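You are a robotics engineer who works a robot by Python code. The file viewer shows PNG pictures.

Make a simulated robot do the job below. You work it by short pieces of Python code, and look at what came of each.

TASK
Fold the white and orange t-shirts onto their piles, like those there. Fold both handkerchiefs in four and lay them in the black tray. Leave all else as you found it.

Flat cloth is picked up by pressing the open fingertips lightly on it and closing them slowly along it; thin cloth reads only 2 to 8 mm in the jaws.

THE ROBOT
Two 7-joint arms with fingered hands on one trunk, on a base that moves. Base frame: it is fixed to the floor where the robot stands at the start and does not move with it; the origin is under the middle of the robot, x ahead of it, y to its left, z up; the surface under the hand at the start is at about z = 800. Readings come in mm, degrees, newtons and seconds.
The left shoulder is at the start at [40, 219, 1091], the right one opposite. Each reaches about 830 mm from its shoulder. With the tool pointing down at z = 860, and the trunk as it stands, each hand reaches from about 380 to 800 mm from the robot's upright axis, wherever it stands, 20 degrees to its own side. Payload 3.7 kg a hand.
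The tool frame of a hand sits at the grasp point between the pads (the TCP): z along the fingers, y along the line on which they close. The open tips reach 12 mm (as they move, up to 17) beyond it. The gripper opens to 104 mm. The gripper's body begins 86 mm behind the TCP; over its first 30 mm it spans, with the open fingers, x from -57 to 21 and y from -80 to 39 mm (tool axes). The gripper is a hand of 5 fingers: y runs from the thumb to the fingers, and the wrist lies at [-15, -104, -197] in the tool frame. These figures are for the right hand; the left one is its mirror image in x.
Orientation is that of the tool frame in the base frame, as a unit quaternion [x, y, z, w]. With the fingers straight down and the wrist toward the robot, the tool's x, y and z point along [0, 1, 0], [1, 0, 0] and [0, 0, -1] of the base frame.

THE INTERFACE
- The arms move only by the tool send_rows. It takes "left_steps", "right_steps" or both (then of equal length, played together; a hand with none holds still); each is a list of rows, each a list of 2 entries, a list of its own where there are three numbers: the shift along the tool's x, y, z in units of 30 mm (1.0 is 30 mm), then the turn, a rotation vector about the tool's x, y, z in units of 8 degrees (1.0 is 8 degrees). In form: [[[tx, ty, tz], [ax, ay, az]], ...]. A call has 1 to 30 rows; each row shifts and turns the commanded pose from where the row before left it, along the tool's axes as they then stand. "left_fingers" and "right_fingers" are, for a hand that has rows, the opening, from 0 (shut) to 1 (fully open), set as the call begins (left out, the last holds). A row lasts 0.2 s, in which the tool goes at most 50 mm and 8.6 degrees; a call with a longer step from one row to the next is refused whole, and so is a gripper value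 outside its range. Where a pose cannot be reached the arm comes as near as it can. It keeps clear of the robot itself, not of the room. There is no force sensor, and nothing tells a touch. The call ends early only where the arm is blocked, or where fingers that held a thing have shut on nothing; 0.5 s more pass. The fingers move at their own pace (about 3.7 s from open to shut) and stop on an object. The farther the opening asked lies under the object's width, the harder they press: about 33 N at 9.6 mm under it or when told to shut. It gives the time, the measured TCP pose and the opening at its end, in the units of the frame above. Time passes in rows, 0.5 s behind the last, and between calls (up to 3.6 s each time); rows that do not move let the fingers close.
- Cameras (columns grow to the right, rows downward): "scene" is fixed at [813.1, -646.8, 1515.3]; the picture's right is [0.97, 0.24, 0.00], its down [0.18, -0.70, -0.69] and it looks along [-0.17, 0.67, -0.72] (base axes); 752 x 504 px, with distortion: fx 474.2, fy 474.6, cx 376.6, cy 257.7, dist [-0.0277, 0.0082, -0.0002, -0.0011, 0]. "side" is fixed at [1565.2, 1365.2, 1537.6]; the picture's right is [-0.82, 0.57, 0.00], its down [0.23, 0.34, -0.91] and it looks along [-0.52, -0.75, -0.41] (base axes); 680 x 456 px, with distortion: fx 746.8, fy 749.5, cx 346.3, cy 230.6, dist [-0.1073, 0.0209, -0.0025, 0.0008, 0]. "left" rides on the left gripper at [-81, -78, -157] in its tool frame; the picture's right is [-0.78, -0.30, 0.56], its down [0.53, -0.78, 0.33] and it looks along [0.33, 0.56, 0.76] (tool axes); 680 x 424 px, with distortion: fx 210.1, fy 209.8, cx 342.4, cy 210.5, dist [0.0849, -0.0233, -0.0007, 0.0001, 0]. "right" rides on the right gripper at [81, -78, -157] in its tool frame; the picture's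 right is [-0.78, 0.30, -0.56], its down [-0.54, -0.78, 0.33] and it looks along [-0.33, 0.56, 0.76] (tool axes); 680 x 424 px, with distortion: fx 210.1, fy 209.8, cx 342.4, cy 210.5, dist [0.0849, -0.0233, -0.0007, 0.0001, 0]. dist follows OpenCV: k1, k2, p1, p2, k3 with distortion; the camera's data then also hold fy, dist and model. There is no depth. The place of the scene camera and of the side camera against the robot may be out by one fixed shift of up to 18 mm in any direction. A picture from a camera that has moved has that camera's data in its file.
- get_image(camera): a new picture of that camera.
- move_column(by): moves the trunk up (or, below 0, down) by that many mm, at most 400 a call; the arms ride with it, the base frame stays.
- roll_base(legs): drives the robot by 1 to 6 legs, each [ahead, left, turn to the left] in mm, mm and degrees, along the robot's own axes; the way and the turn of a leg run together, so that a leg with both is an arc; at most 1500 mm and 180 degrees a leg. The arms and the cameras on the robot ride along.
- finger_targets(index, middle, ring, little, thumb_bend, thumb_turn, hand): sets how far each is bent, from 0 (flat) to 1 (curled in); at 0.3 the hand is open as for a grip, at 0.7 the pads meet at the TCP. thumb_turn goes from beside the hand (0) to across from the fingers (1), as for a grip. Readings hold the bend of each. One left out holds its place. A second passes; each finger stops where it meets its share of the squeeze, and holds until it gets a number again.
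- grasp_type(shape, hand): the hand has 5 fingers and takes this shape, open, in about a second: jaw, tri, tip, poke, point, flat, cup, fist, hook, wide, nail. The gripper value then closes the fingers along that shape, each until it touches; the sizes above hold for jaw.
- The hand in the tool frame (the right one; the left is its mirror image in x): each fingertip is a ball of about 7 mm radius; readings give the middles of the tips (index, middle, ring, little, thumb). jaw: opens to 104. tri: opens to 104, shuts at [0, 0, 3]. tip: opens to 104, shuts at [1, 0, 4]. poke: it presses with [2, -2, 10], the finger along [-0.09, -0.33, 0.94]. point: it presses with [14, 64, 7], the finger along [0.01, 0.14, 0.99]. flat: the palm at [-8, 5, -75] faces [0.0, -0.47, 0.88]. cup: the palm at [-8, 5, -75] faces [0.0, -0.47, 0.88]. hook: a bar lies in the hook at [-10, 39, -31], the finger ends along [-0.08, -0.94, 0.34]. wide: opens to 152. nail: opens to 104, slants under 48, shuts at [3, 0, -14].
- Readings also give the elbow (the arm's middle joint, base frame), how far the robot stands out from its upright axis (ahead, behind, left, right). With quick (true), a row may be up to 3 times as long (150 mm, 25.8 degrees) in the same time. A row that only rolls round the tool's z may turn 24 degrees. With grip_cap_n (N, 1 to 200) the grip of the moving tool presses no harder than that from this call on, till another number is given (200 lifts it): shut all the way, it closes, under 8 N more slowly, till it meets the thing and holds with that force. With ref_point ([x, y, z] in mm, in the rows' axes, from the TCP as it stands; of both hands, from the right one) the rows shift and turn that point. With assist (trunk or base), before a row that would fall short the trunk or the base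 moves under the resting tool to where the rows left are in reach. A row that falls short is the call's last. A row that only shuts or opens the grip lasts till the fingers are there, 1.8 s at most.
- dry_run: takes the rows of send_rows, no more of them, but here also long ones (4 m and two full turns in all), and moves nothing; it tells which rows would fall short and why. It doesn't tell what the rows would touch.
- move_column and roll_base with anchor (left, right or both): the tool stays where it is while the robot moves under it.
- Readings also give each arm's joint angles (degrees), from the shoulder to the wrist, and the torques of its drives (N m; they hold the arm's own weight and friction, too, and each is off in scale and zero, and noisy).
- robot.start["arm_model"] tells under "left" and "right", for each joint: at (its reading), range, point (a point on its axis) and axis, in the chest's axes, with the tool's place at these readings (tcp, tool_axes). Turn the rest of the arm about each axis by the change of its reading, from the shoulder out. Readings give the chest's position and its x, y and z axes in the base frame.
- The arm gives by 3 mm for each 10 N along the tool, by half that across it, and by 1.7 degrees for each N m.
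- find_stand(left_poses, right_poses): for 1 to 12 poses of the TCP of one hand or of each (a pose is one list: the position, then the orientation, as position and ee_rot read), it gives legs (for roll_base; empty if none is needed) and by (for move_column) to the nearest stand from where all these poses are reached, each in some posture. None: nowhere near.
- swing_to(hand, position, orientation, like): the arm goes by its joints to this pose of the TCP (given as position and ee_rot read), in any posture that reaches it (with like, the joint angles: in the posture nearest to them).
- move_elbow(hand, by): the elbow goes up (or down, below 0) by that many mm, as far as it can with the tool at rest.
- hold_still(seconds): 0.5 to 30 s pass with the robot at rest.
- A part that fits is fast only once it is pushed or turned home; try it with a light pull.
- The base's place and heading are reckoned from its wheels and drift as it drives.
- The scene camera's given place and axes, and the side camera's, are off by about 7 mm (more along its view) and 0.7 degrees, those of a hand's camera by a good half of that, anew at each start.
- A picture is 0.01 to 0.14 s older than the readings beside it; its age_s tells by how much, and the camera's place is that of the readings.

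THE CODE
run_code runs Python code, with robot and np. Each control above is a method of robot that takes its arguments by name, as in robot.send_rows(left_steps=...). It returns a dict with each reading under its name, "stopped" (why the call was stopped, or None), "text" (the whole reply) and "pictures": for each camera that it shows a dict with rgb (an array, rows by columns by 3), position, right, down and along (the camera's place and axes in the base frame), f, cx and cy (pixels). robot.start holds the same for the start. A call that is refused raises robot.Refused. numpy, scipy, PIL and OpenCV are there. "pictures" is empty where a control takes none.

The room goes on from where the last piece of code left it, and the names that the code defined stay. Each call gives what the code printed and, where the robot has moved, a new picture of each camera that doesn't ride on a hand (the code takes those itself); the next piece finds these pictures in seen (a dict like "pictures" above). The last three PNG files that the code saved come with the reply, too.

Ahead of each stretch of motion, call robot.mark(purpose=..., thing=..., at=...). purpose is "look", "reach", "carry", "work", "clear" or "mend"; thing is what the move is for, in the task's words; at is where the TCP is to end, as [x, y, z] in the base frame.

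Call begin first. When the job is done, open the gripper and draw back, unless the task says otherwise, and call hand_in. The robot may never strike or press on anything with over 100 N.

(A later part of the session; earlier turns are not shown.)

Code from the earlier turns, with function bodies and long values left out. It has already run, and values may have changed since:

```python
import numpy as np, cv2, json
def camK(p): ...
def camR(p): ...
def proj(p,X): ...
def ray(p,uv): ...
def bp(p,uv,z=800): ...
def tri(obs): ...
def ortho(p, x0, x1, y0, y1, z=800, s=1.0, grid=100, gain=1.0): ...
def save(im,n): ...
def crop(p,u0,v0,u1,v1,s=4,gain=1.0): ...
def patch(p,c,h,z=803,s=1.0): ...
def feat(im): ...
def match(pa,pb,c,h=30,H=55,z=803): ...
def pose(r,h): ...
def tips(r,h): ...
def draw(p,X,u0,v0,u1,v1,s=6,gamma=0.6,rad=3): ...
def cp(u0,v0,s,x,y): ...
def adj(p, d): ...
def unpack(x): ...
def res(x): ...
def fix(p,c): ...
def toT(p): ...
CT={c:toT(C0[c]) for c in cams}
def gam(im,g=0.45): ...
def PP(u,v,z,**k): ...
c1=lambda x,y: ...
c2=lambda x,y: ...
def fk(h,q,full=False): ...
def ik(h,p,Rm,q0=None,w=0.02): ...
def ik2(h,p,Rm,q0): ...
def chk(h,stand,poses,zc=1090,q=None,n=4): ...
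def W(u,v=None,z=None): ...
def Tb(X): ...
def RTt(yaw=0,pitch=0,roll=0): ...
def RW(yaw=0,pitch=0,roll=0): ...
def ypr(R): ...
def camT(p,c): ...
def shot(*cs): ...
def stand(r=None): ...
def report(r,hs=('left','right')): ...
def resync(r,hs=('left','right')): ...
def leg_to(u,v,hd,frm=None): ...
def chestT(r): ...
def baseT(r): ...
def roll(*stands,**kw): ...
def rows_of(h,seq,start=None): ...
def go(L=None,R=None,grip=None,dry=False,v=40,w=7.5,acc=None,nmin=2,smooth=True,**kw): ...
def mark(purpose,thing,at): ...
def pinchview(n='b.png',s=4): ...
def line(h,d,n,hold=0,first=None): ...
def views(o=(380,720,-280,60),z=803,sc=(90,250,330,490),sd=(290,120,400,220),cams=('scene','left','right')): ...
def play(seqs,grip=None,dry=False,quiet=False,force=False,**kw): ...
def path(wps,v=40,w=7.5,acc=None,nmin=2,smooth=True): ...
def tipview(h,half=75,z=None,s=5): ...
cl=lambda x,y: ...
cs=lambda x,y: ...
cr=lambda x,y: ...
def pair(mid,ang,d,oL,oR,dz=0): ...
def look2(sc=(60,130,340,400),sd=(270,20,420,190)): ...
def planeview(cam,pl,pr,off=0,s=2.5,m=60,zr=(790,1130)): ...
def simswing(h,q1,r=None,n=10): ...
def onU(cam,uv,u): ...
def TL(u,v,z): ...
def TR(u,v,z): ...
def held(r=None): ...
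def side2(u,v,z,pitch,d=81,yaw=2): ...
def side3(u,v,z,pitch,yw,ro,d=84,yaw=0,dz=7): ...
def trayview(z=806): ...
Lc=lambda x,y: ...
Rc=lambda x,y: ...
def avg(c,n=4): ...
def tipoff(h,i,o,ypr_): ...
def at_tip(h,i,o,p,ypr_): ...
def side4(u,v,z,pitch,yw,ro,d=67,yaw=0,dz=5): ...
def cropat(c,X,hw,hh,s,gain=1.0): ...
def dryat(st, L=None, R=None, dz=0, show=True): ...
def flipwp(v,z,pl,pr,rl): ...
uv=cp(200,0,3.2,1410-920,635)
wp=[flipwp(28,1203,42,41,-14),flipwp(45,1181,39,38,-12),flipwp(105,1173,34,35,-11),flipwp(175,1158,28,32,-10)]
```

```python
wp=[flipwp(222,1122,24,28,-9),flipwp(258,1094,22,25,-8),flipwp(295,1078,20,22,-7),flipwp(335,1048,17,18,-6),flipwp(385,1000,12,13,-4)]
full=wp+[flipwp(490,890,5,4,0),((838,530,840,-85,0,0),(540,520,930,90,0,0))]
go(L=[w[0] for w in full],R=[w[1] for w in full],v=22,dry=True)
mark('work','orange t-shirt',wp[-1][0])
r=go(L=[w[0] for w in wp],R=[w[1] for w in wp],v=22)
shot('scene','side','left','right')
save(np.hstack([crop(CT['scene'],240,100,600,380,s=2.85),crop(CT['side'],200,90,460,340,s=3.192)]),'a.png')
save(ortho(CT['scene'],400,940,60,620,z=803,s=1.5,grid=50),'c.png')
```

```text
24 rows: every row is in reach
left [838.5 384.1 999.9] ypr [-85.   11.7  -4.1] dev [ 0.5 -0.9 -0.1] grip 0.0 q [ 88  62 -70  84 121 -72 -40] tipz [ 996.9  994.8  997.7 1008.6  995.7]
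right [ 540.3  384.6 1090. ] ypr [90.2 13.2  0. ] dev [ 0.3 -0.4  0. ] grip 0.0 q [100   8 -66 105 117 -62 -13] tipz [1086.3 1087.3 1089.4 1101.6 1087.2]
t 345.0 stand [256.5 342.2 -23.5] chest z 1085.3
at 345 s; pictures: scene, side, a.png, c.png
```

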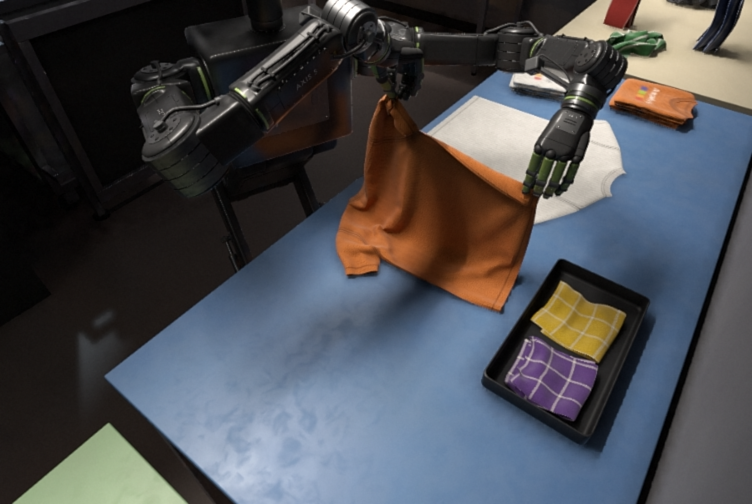

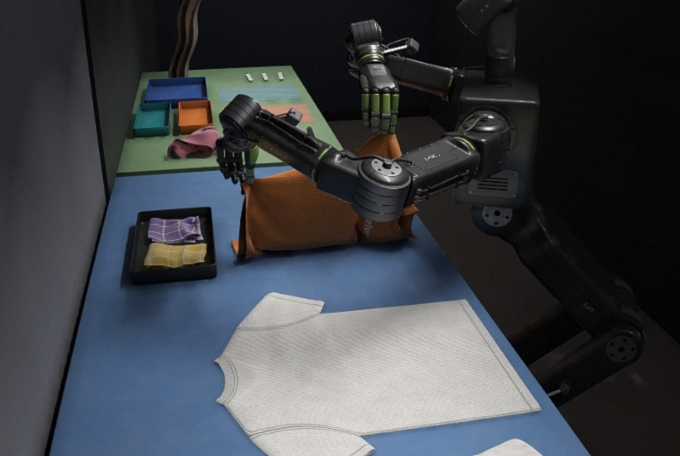

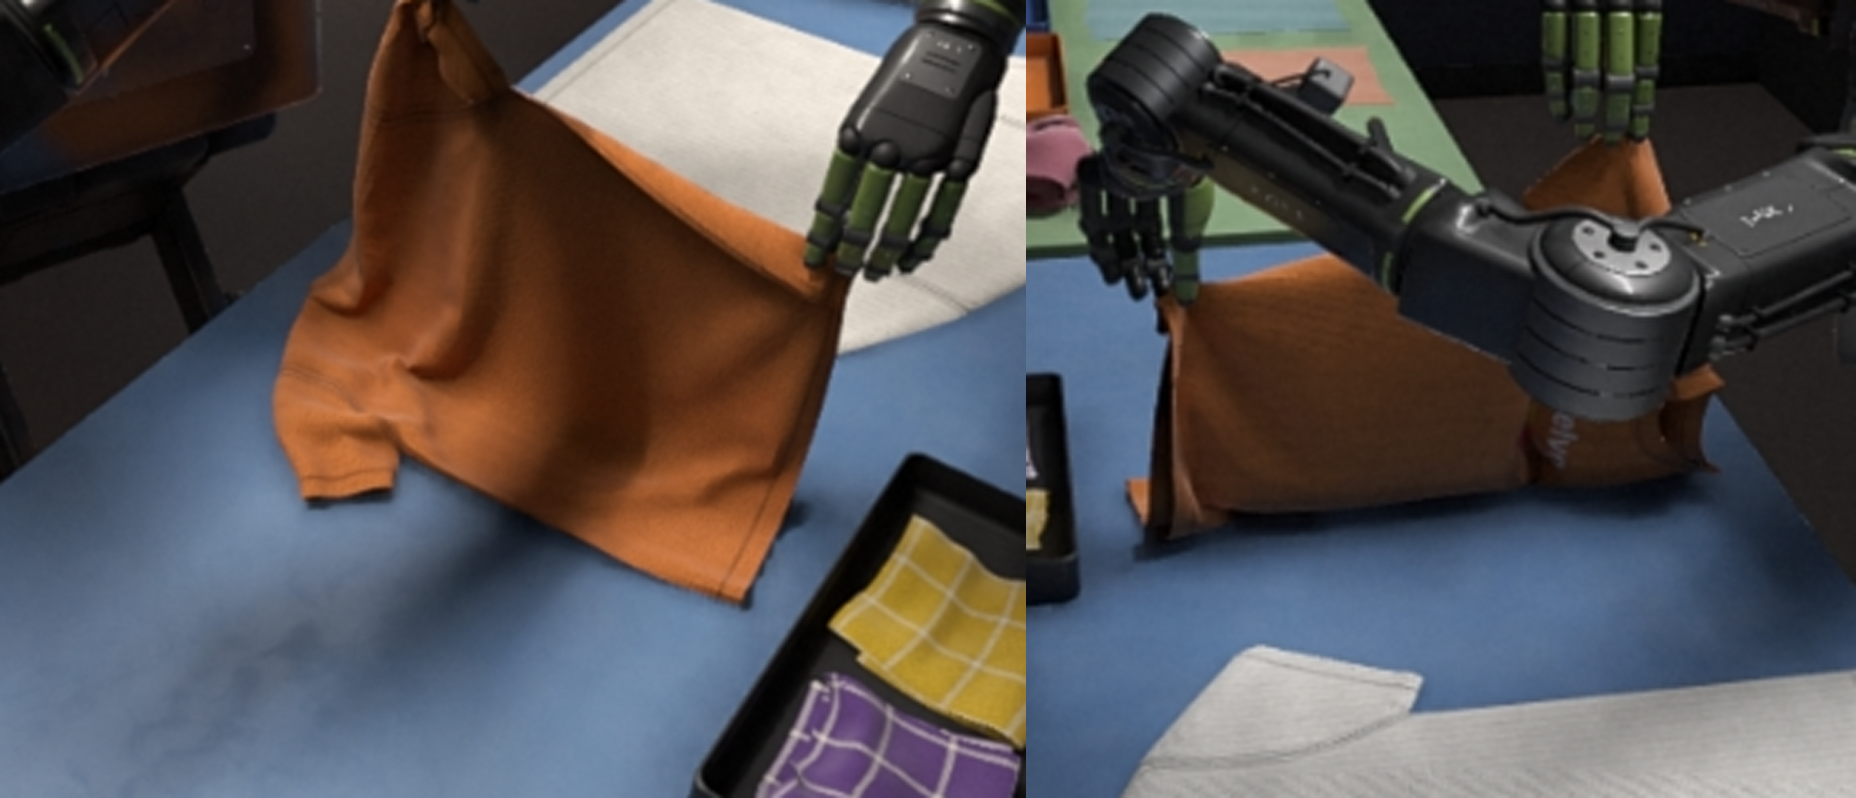

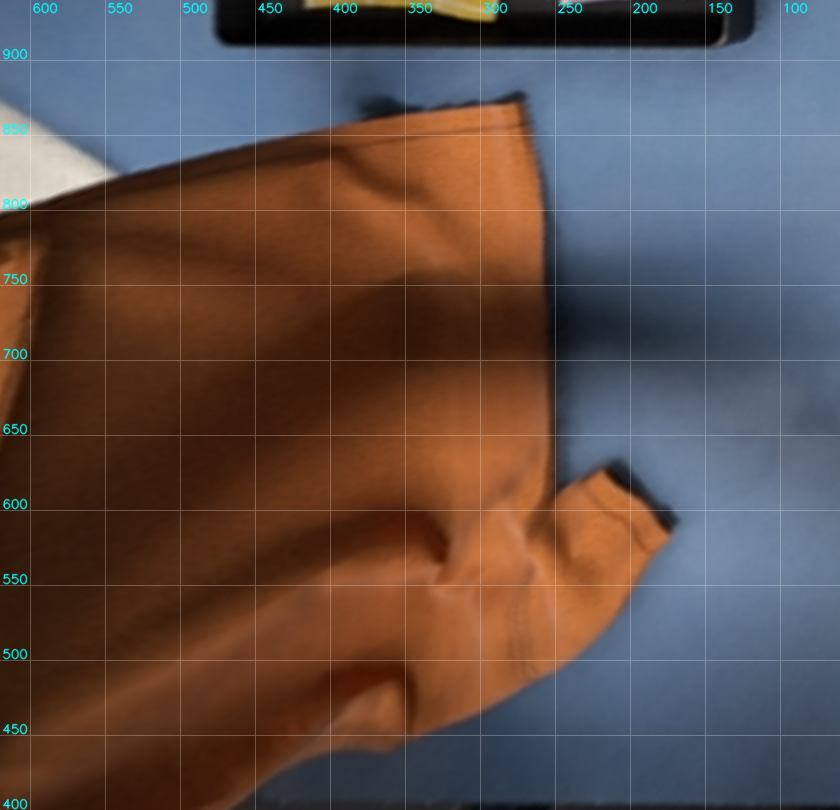

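```python
wp=[flipwp(445,945,8,8,-2),flipwp(505,880,3,3,0)]
mark('work','orange t-shirt',wp[-1][0])
r=go(L=[w[0] for w in wp],R=[w[1] for w in wp],v=22)
def oview(o=(400,940,100,660),z=805,cams=('scene','left','right'),sc=(280,110,600,360),sd=(200,130,470,340)):
    shot('scene','side','left','right')
    A=crop(CT['scene'],*sc,s=720/(sc[3]-sc[1])); B=crop(CT['side'],*sd,s=720/(sd[3]-sd[1])); n=min(len(A),len(B))
    save(gam(np.hstack([A[:n],B[:n]]),0.8),'a.png')
    s=min(1750/len(cams)/(o[3]-o[2]),900/(o[1]-o[0]))
    save(np.hstack([ortho(CT[c],*o,z=z,s=s,grid=50) for c in cams]),'c.png')
    save(gam(cv2.resize(np.vstack([CT['left']['rgb'],CT['right']['rgb']]),None,fx=1.4,fy=1.4,interpolation=cv2.INTER_CUBIC),0.8),'b.png')
oview(cams=('scene','left'))
```

```text
left [838.3 504.  880.2] ypr [-85.2   2.9  -0. ] dev [ 0.3 -1.   0.2] grip 0.0 q [ 75  76 -73  87 118 -67 -57] tipz [875.9 876.  879.9 892.1 877.2]
right [540.1 504.3 970.3] ypr [90.   3.1  0.2] dev [ 0.1 -0.7  0.3] grip 0.0 q [109 -14 -90  95 113 -44  -8] tipz [966.2 965.1 969.8 981.9 968.1]
t 347.4 stand [256.5 342.2 -23.5] chest z 1086.4
at 348 s; pictures: scene, side, a.png, c.png, b.png
```

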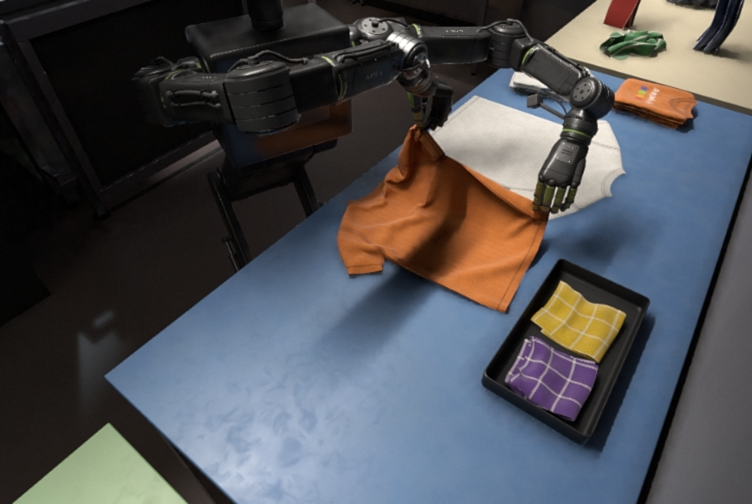

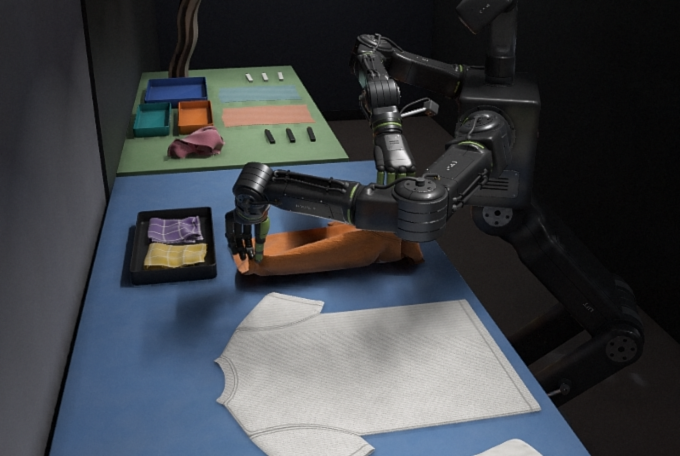

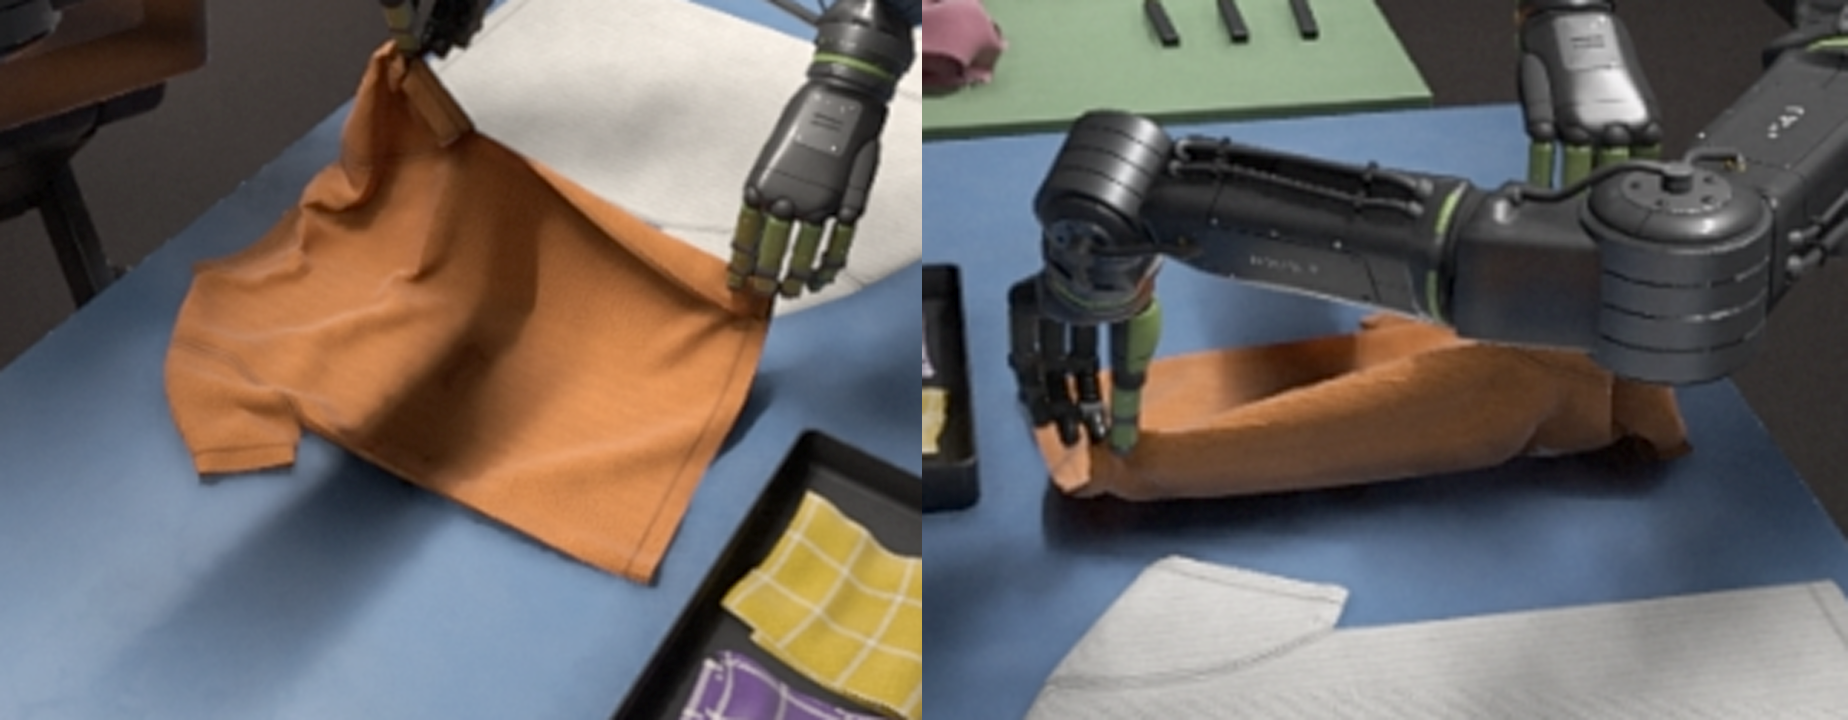

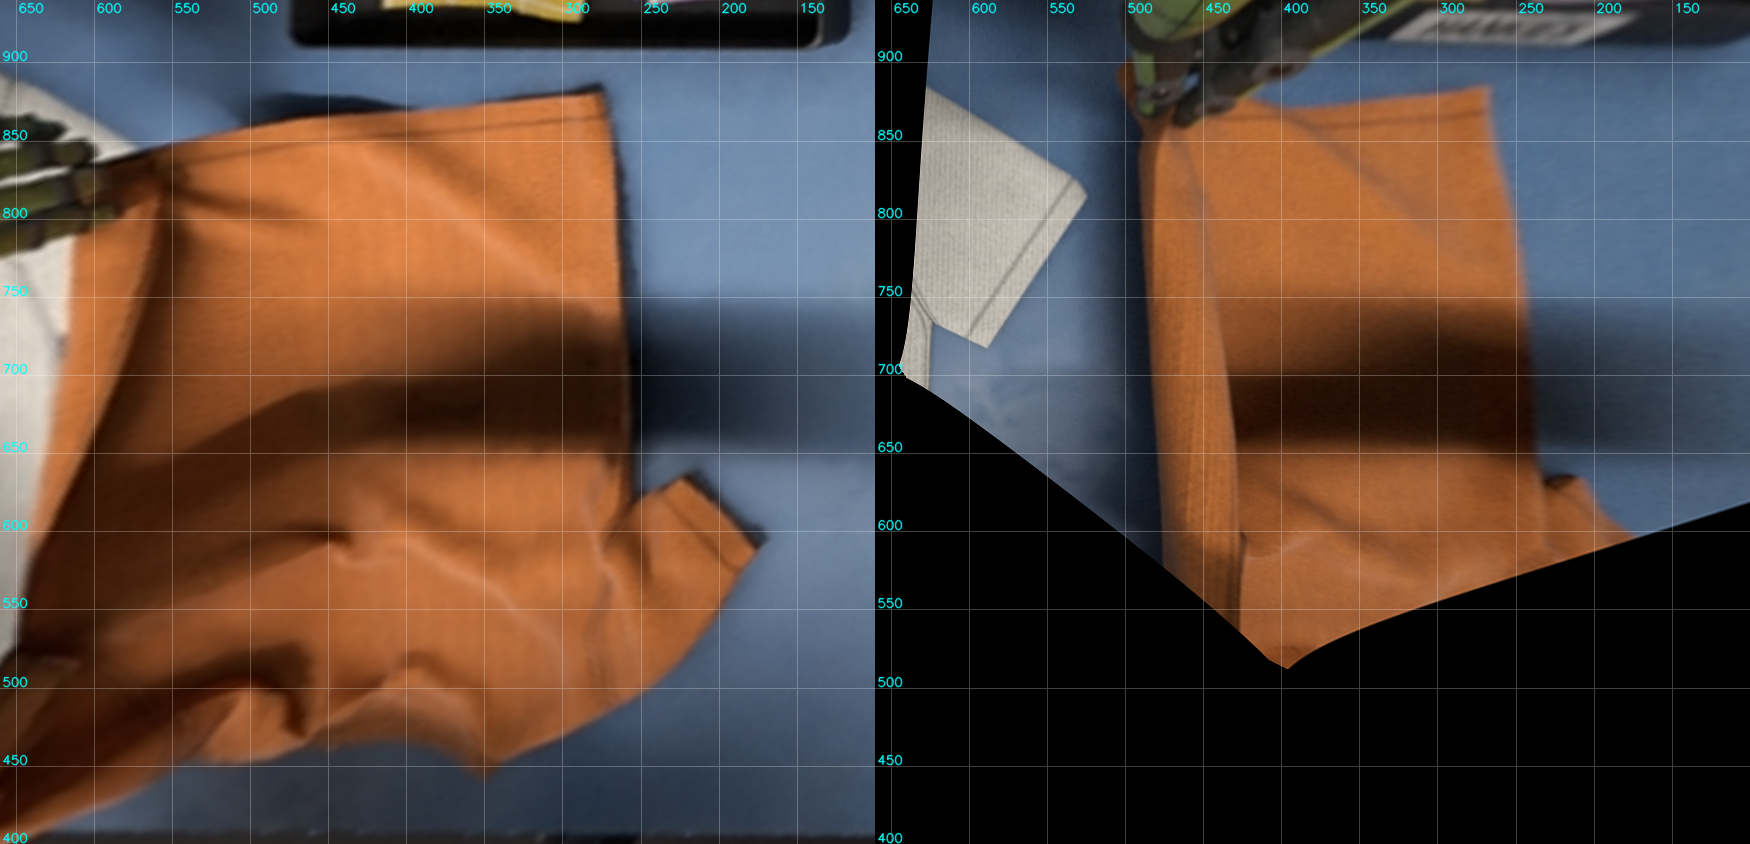

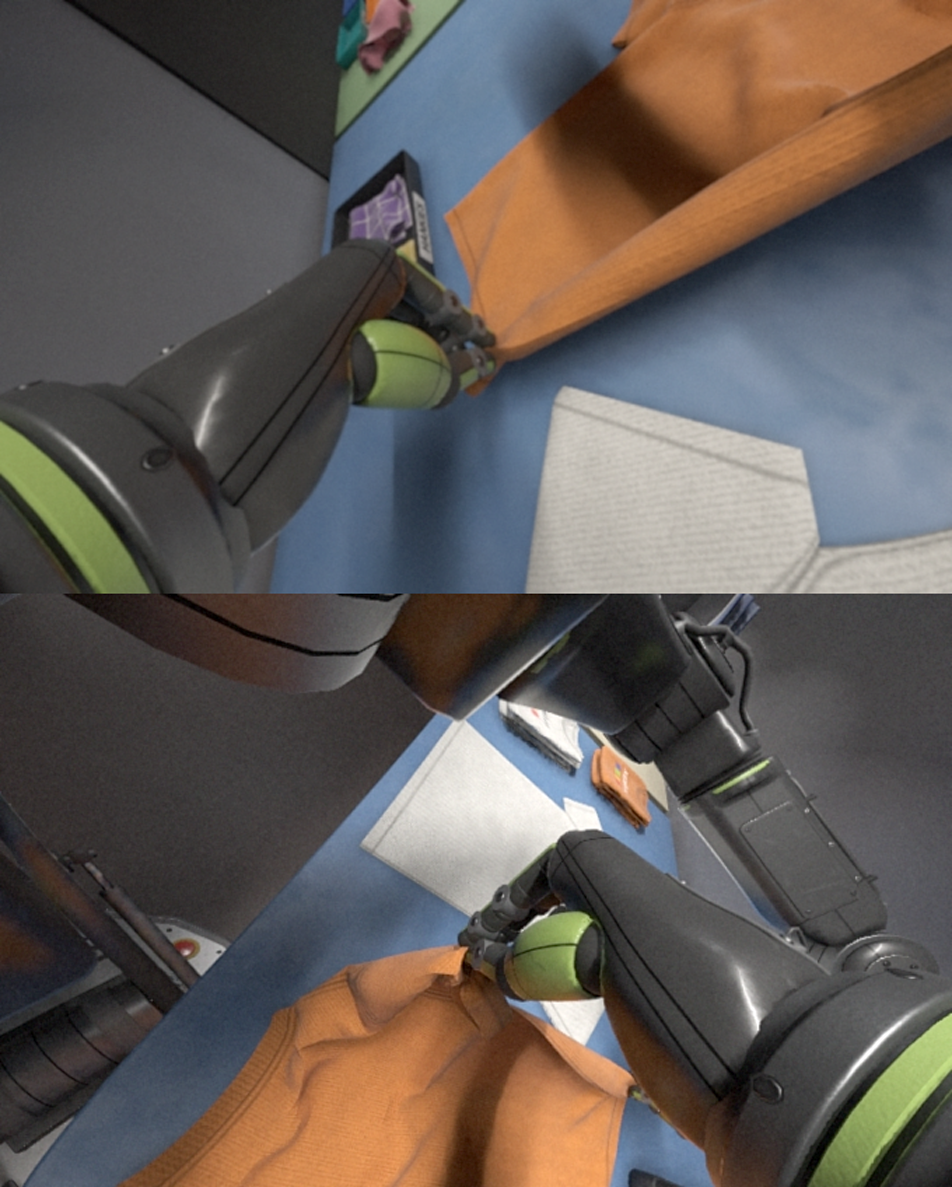

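```python
mark('work','orange t-shirt',(546,398,832))
r=go(L=[(838,522,858,-85,0,0),(838,526,840,-85,0,0),(839,520,830,-85,0,0),(840,512,826,-85,0,0)],
     R=[(540,512,946,90,0,0),(541,495,915,90,0,0),(543,450,872,91,2,0),(546,402,834,92,5,0)],v=18)
oview(cams=('scene','left','right'))
```

```text
left [840.7 511.  826.6] ypr [-85.2  -0.1  -0. ] dev [ 0.7 -1.   0.6] grip 0.0 q [ 70  74 -77  85 117 -63 -60] tipz [822.1 822.5 826.3 838.5 823.9]
right [546.  401.4 834.1] ypr [91.9  4.9 -0.1] dev [-0.  -0.6  0.1] grip 0.0 q [ 80   4 -94 107  90 -48 -17] tipz [830.  829.3 833.7 845.9 831.8]
t 350.4 stand [256.5 342.2 -23.5] chest z 1087.9
at 350 s; pictures: scene, side, a.png, c.png, b.png
```

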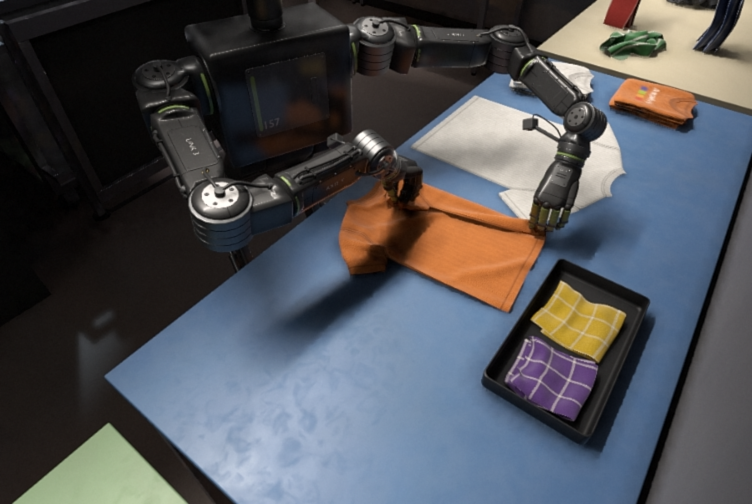

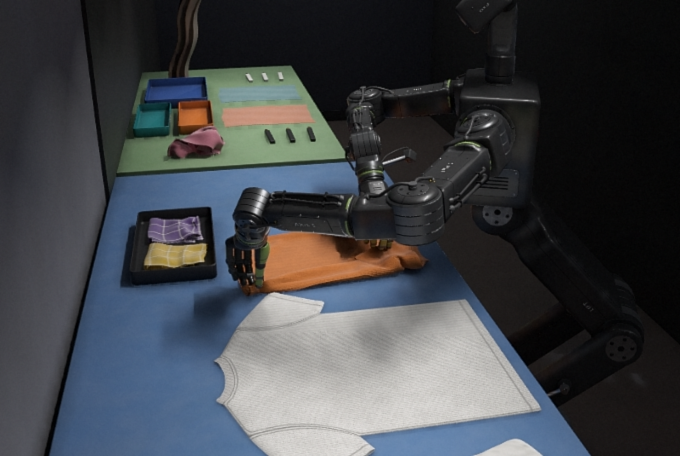

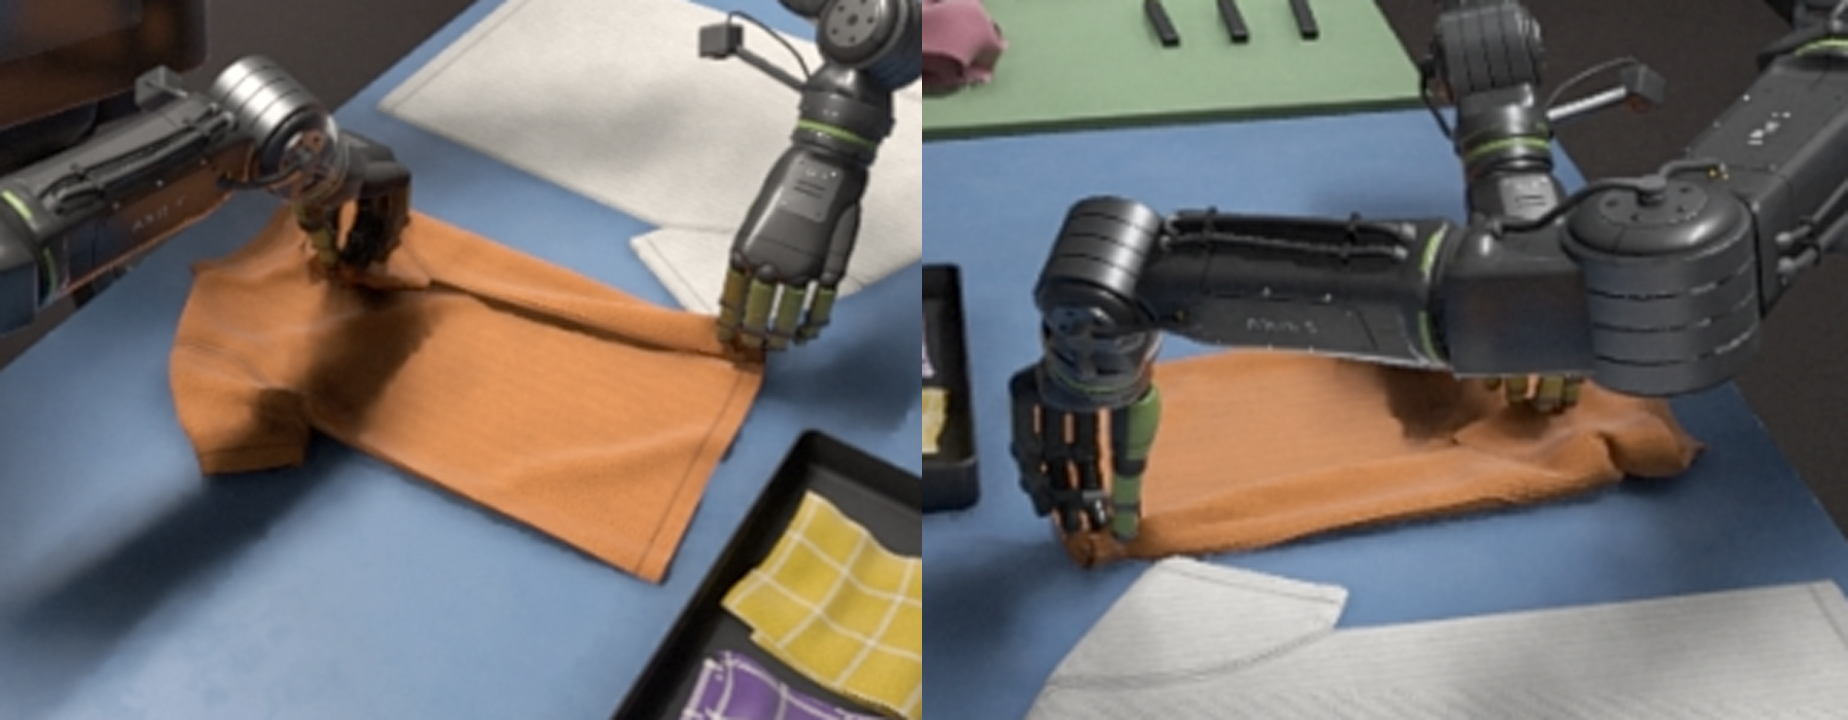

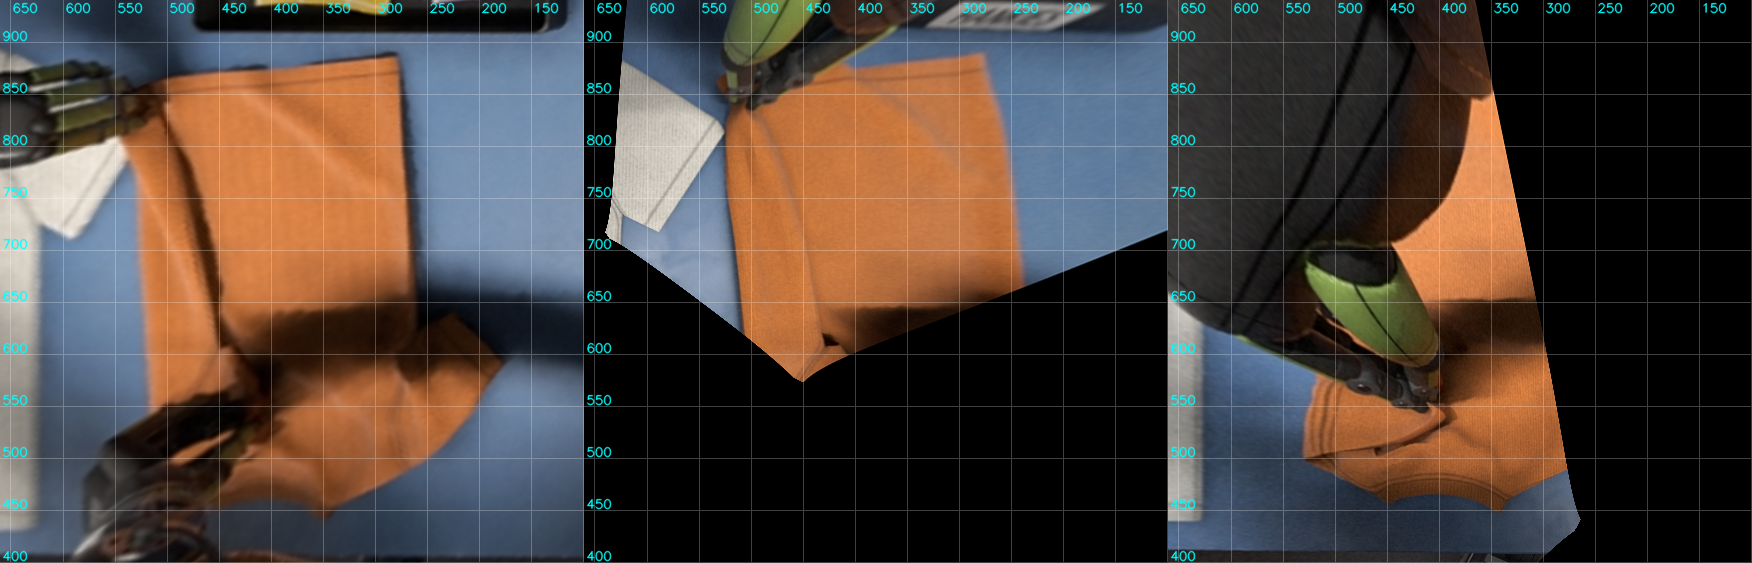

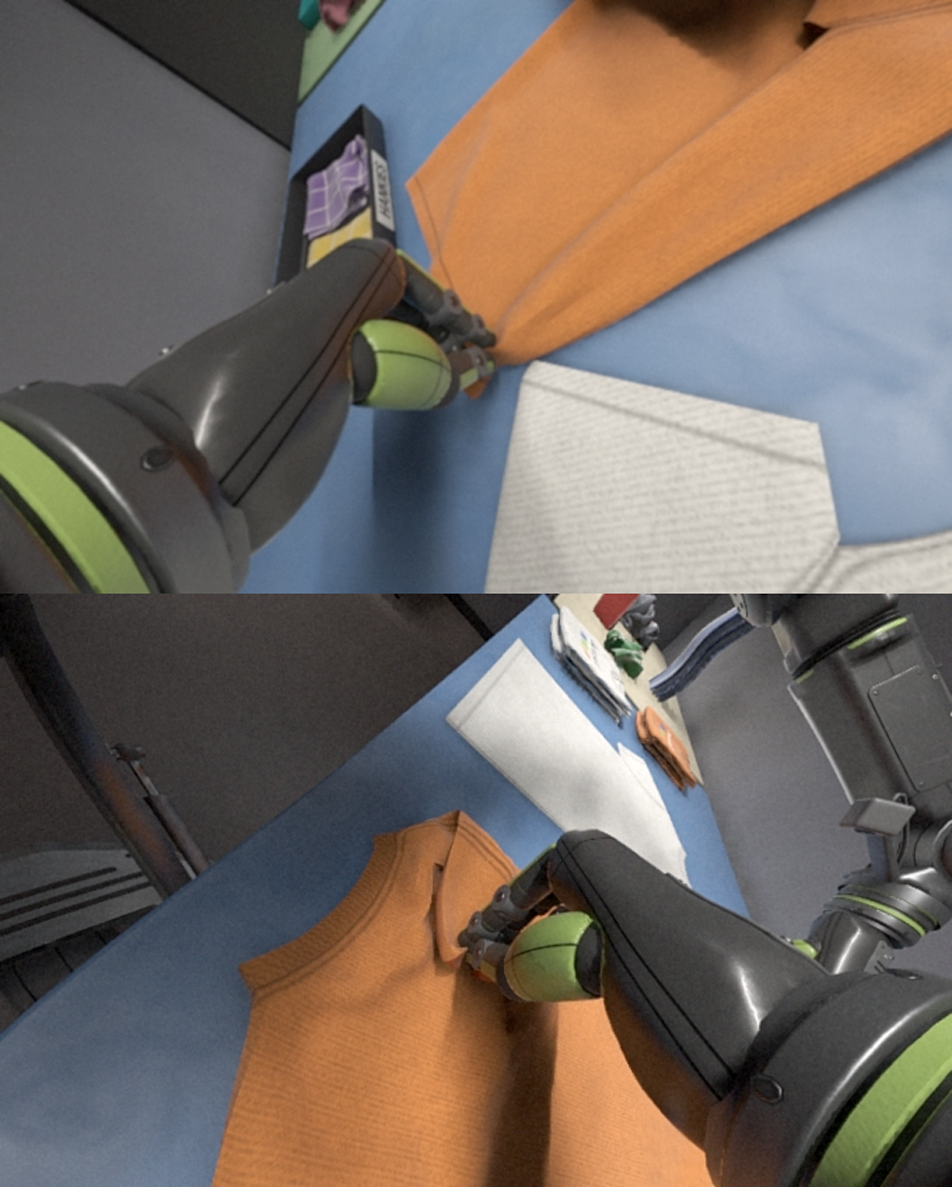

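```python
mark('work','orange t-shirt',(548,374,826))
r=go(L=[(840,507,823,-85,0,0)],R=[(548,374,826,92,5,0)],v=14)
mark('clear','orange t-shirt',(548,345,870))
r=play({'left':line('left',(1,-17,2),6),'right':line('right',(0,-17,2),6)},grip=34,quiet=True)
r=go(L=[(842,478,845,-85,0,0),(846,440,875,-84,0,0)],R=[(549,345,850,92,4,0),(555,310,880,92,3,0)],v=24)
oview(cams=('scene','left','right'))
```

```text
left [840.3 506.  823.8] ypr [-85.1  -0.1  -0.1] dev [ 0.3 -1.   0.8] grip 0.0 q [ 70  74 -77  85 116 -62 -60] tipz [819.3 819.7 823.4 835.6 821.1]
right [547.9 372.8 826.4] ypr [91.9  4.8 -0.2] dev [-0.1 -1.2  0.4] grip 0.0 q [ 79   9 -94 109  92 -48 -21] tipz [822.3 821.6 826.  838.2 824.1]
t 351.8 stand [256.5 342.2 -23.5] chest z 1087.9
left [846.4 439.  874.8] ypr [-84.3  -0.2  -0.1] dev [ 0.4 -1.  -0.2] grip 34.8 q [ 77  67 -74  87 110 -66 -46] tipz [870.7 870.8 874.3 887.6 871.6]
right [554.7 309.6 880.5] ypr [91.8  3.4  0.1] dev [-0.3 -0.4  0.5] grip 34.8 q [ 84  19 -87 112 103 -56 -27] tipz [877.9 878.1 882.3 894.6 876. ]
t 355.2 stand [256.5 342.2 -23.5] chest z 1087.1
at 355 s; pictures: scene, side, a.png, c.png, b.png
```

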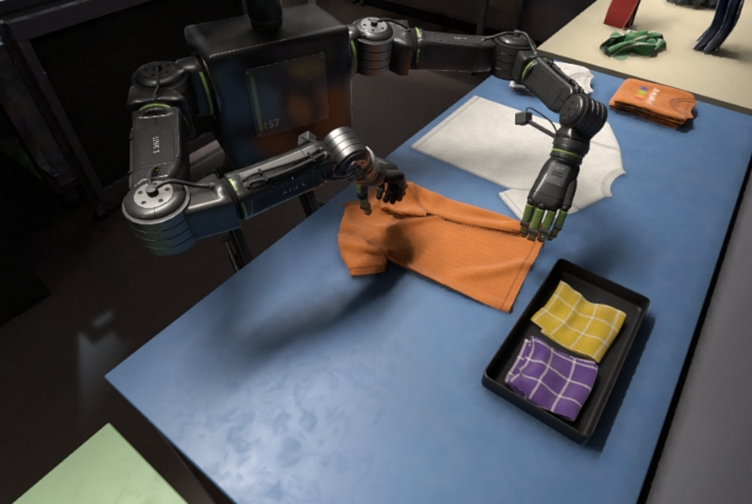

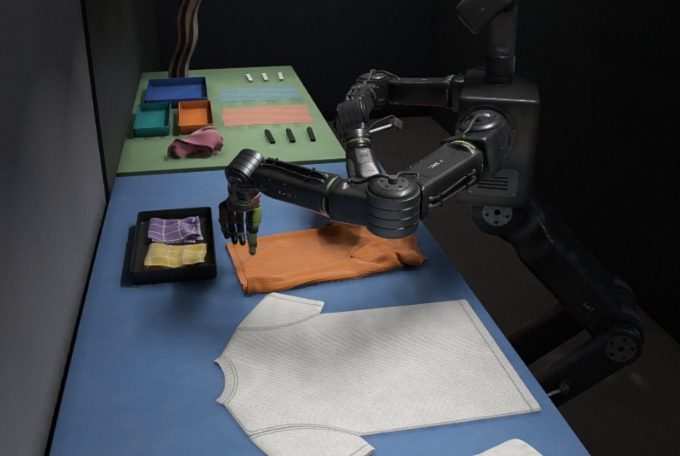

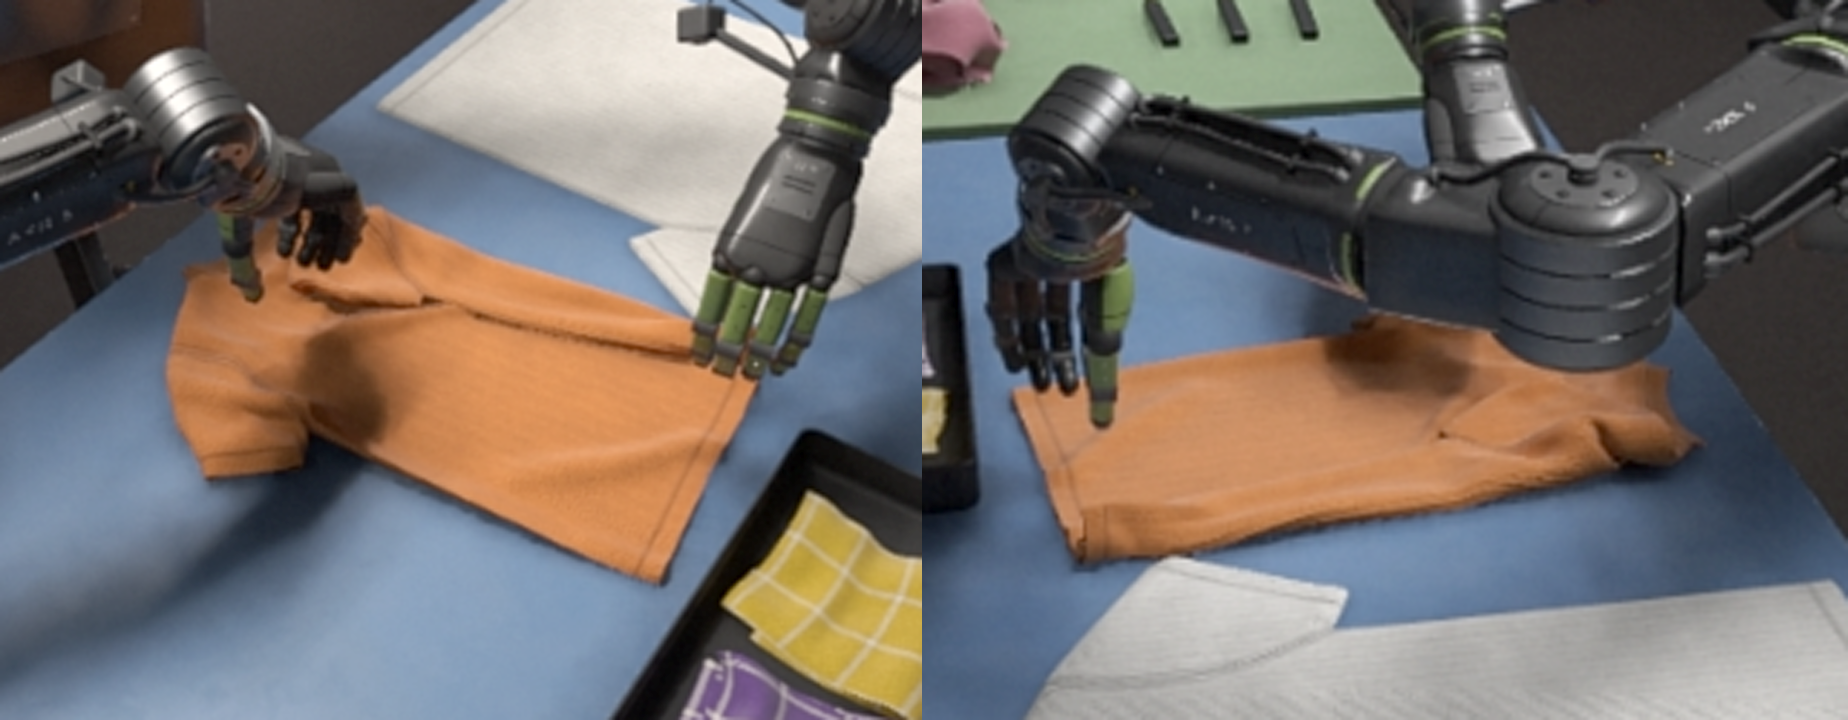

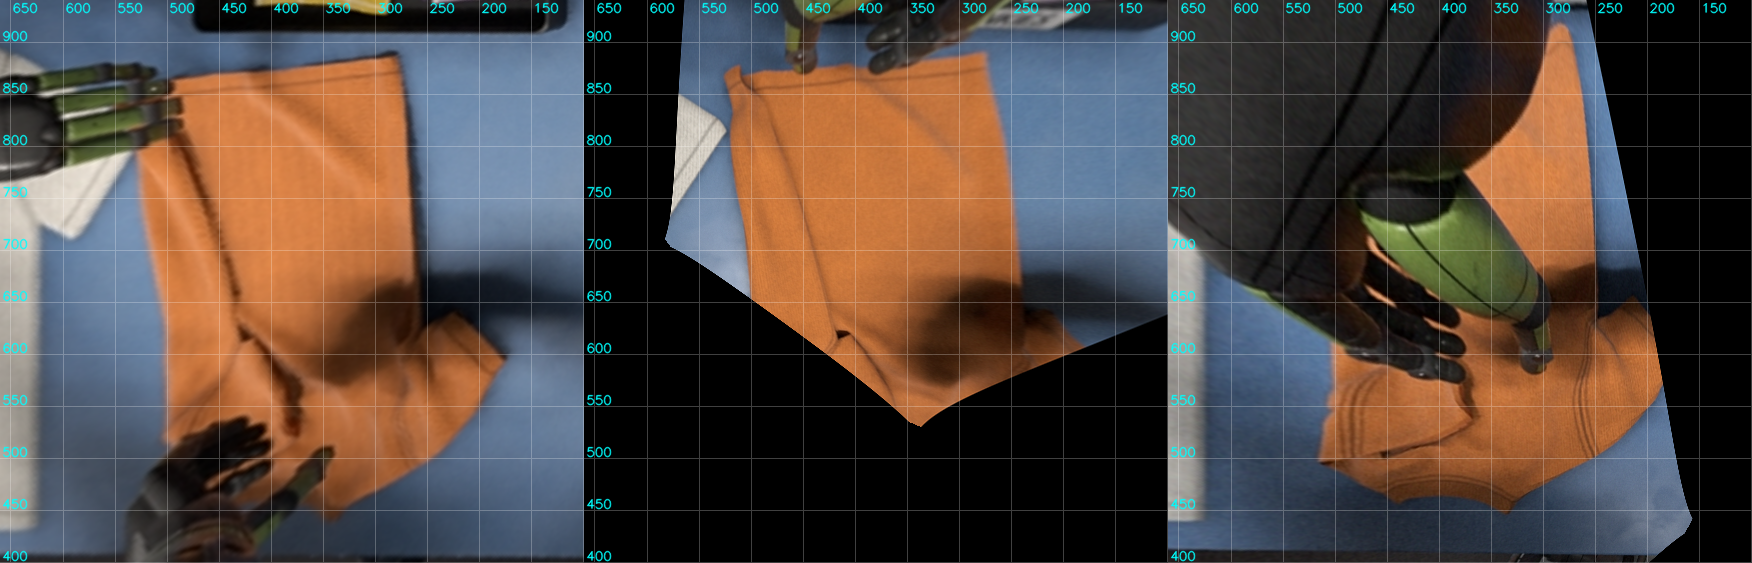

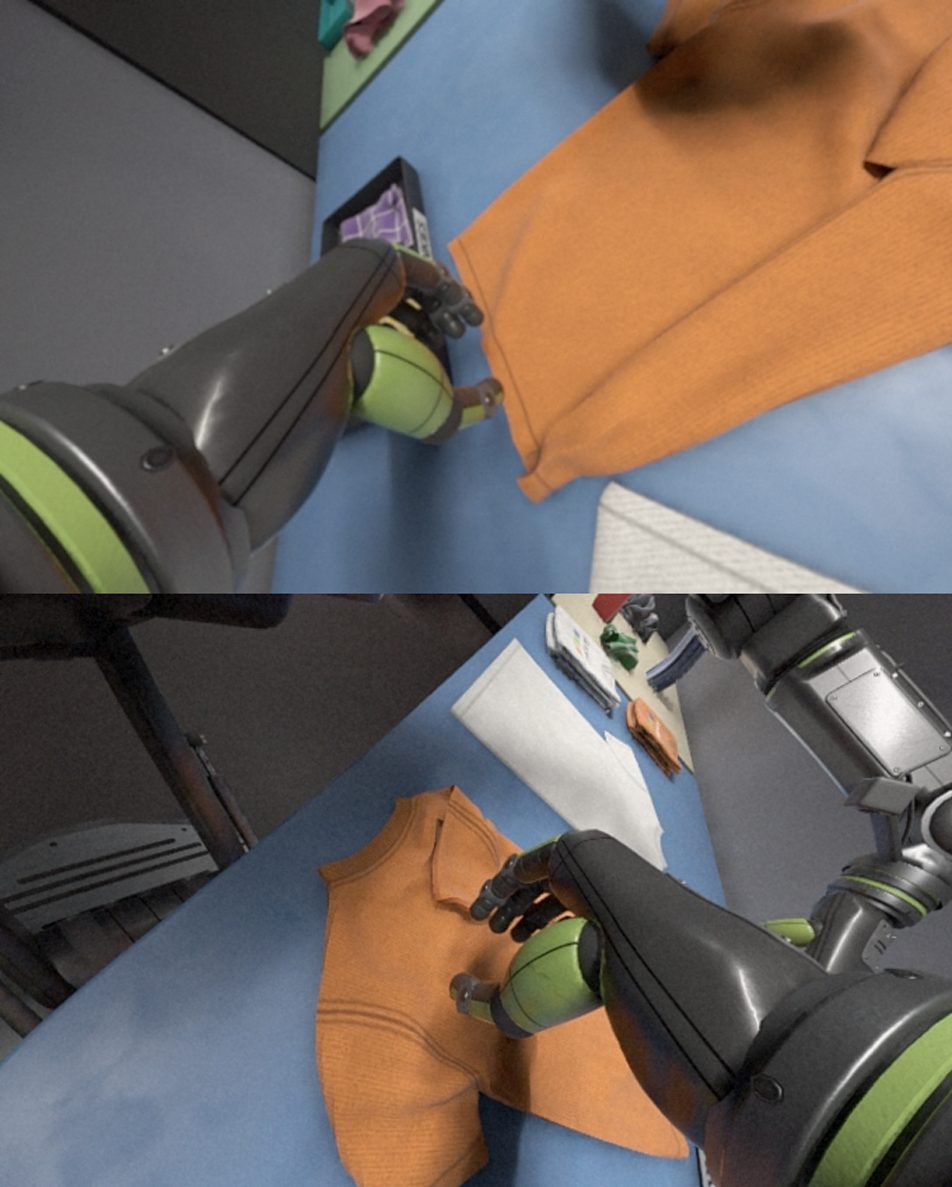

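```python
mark('reach','orange t-shirt',(846,294,850))
r=go(L=[(846,330,870,-85,0,0),(846,294,850,-86,0,0)],R=[(570,240,878,102,1,0),(576,216,858,108,0,0)],grip={'left':25,'right':32},v=30)
shot('scene','side','left','right')
save(np.hstack([ortho(CT[c],430,920,140,420,z=808,s=1.8,grid=50) for c in ('scene','left','right')]),'c.png'); pinchview(s=4)
save(gam(crop(CT['scene'],320,170,560,330,s=6),0.8),'a.png')
```

```text
left [846.2 293.1 850.2] ypr [-86.2   0.2   0. ] dev [ 0.2 -0.9  0.2] grip 24.4 q [ 80  47 -81  81 103 -58 -34] tipz [846.3 846.4 850.8 863.  846.9]
right [577.1 215.5 857.9] ypr [107.7  -0.1   0.2] dev [ 1.1 -0.5 -0.1] grip 32.8 q [ 82  25 -85 101 114 -73 -60] tipz [854.6 854.2 858.2 869.8 855.4]
t 357.9 stand [256.5 342.2 -23.5] chest z 1086.1
at 358 s; pictures: scene, side, c.png, b.png, a.png
```

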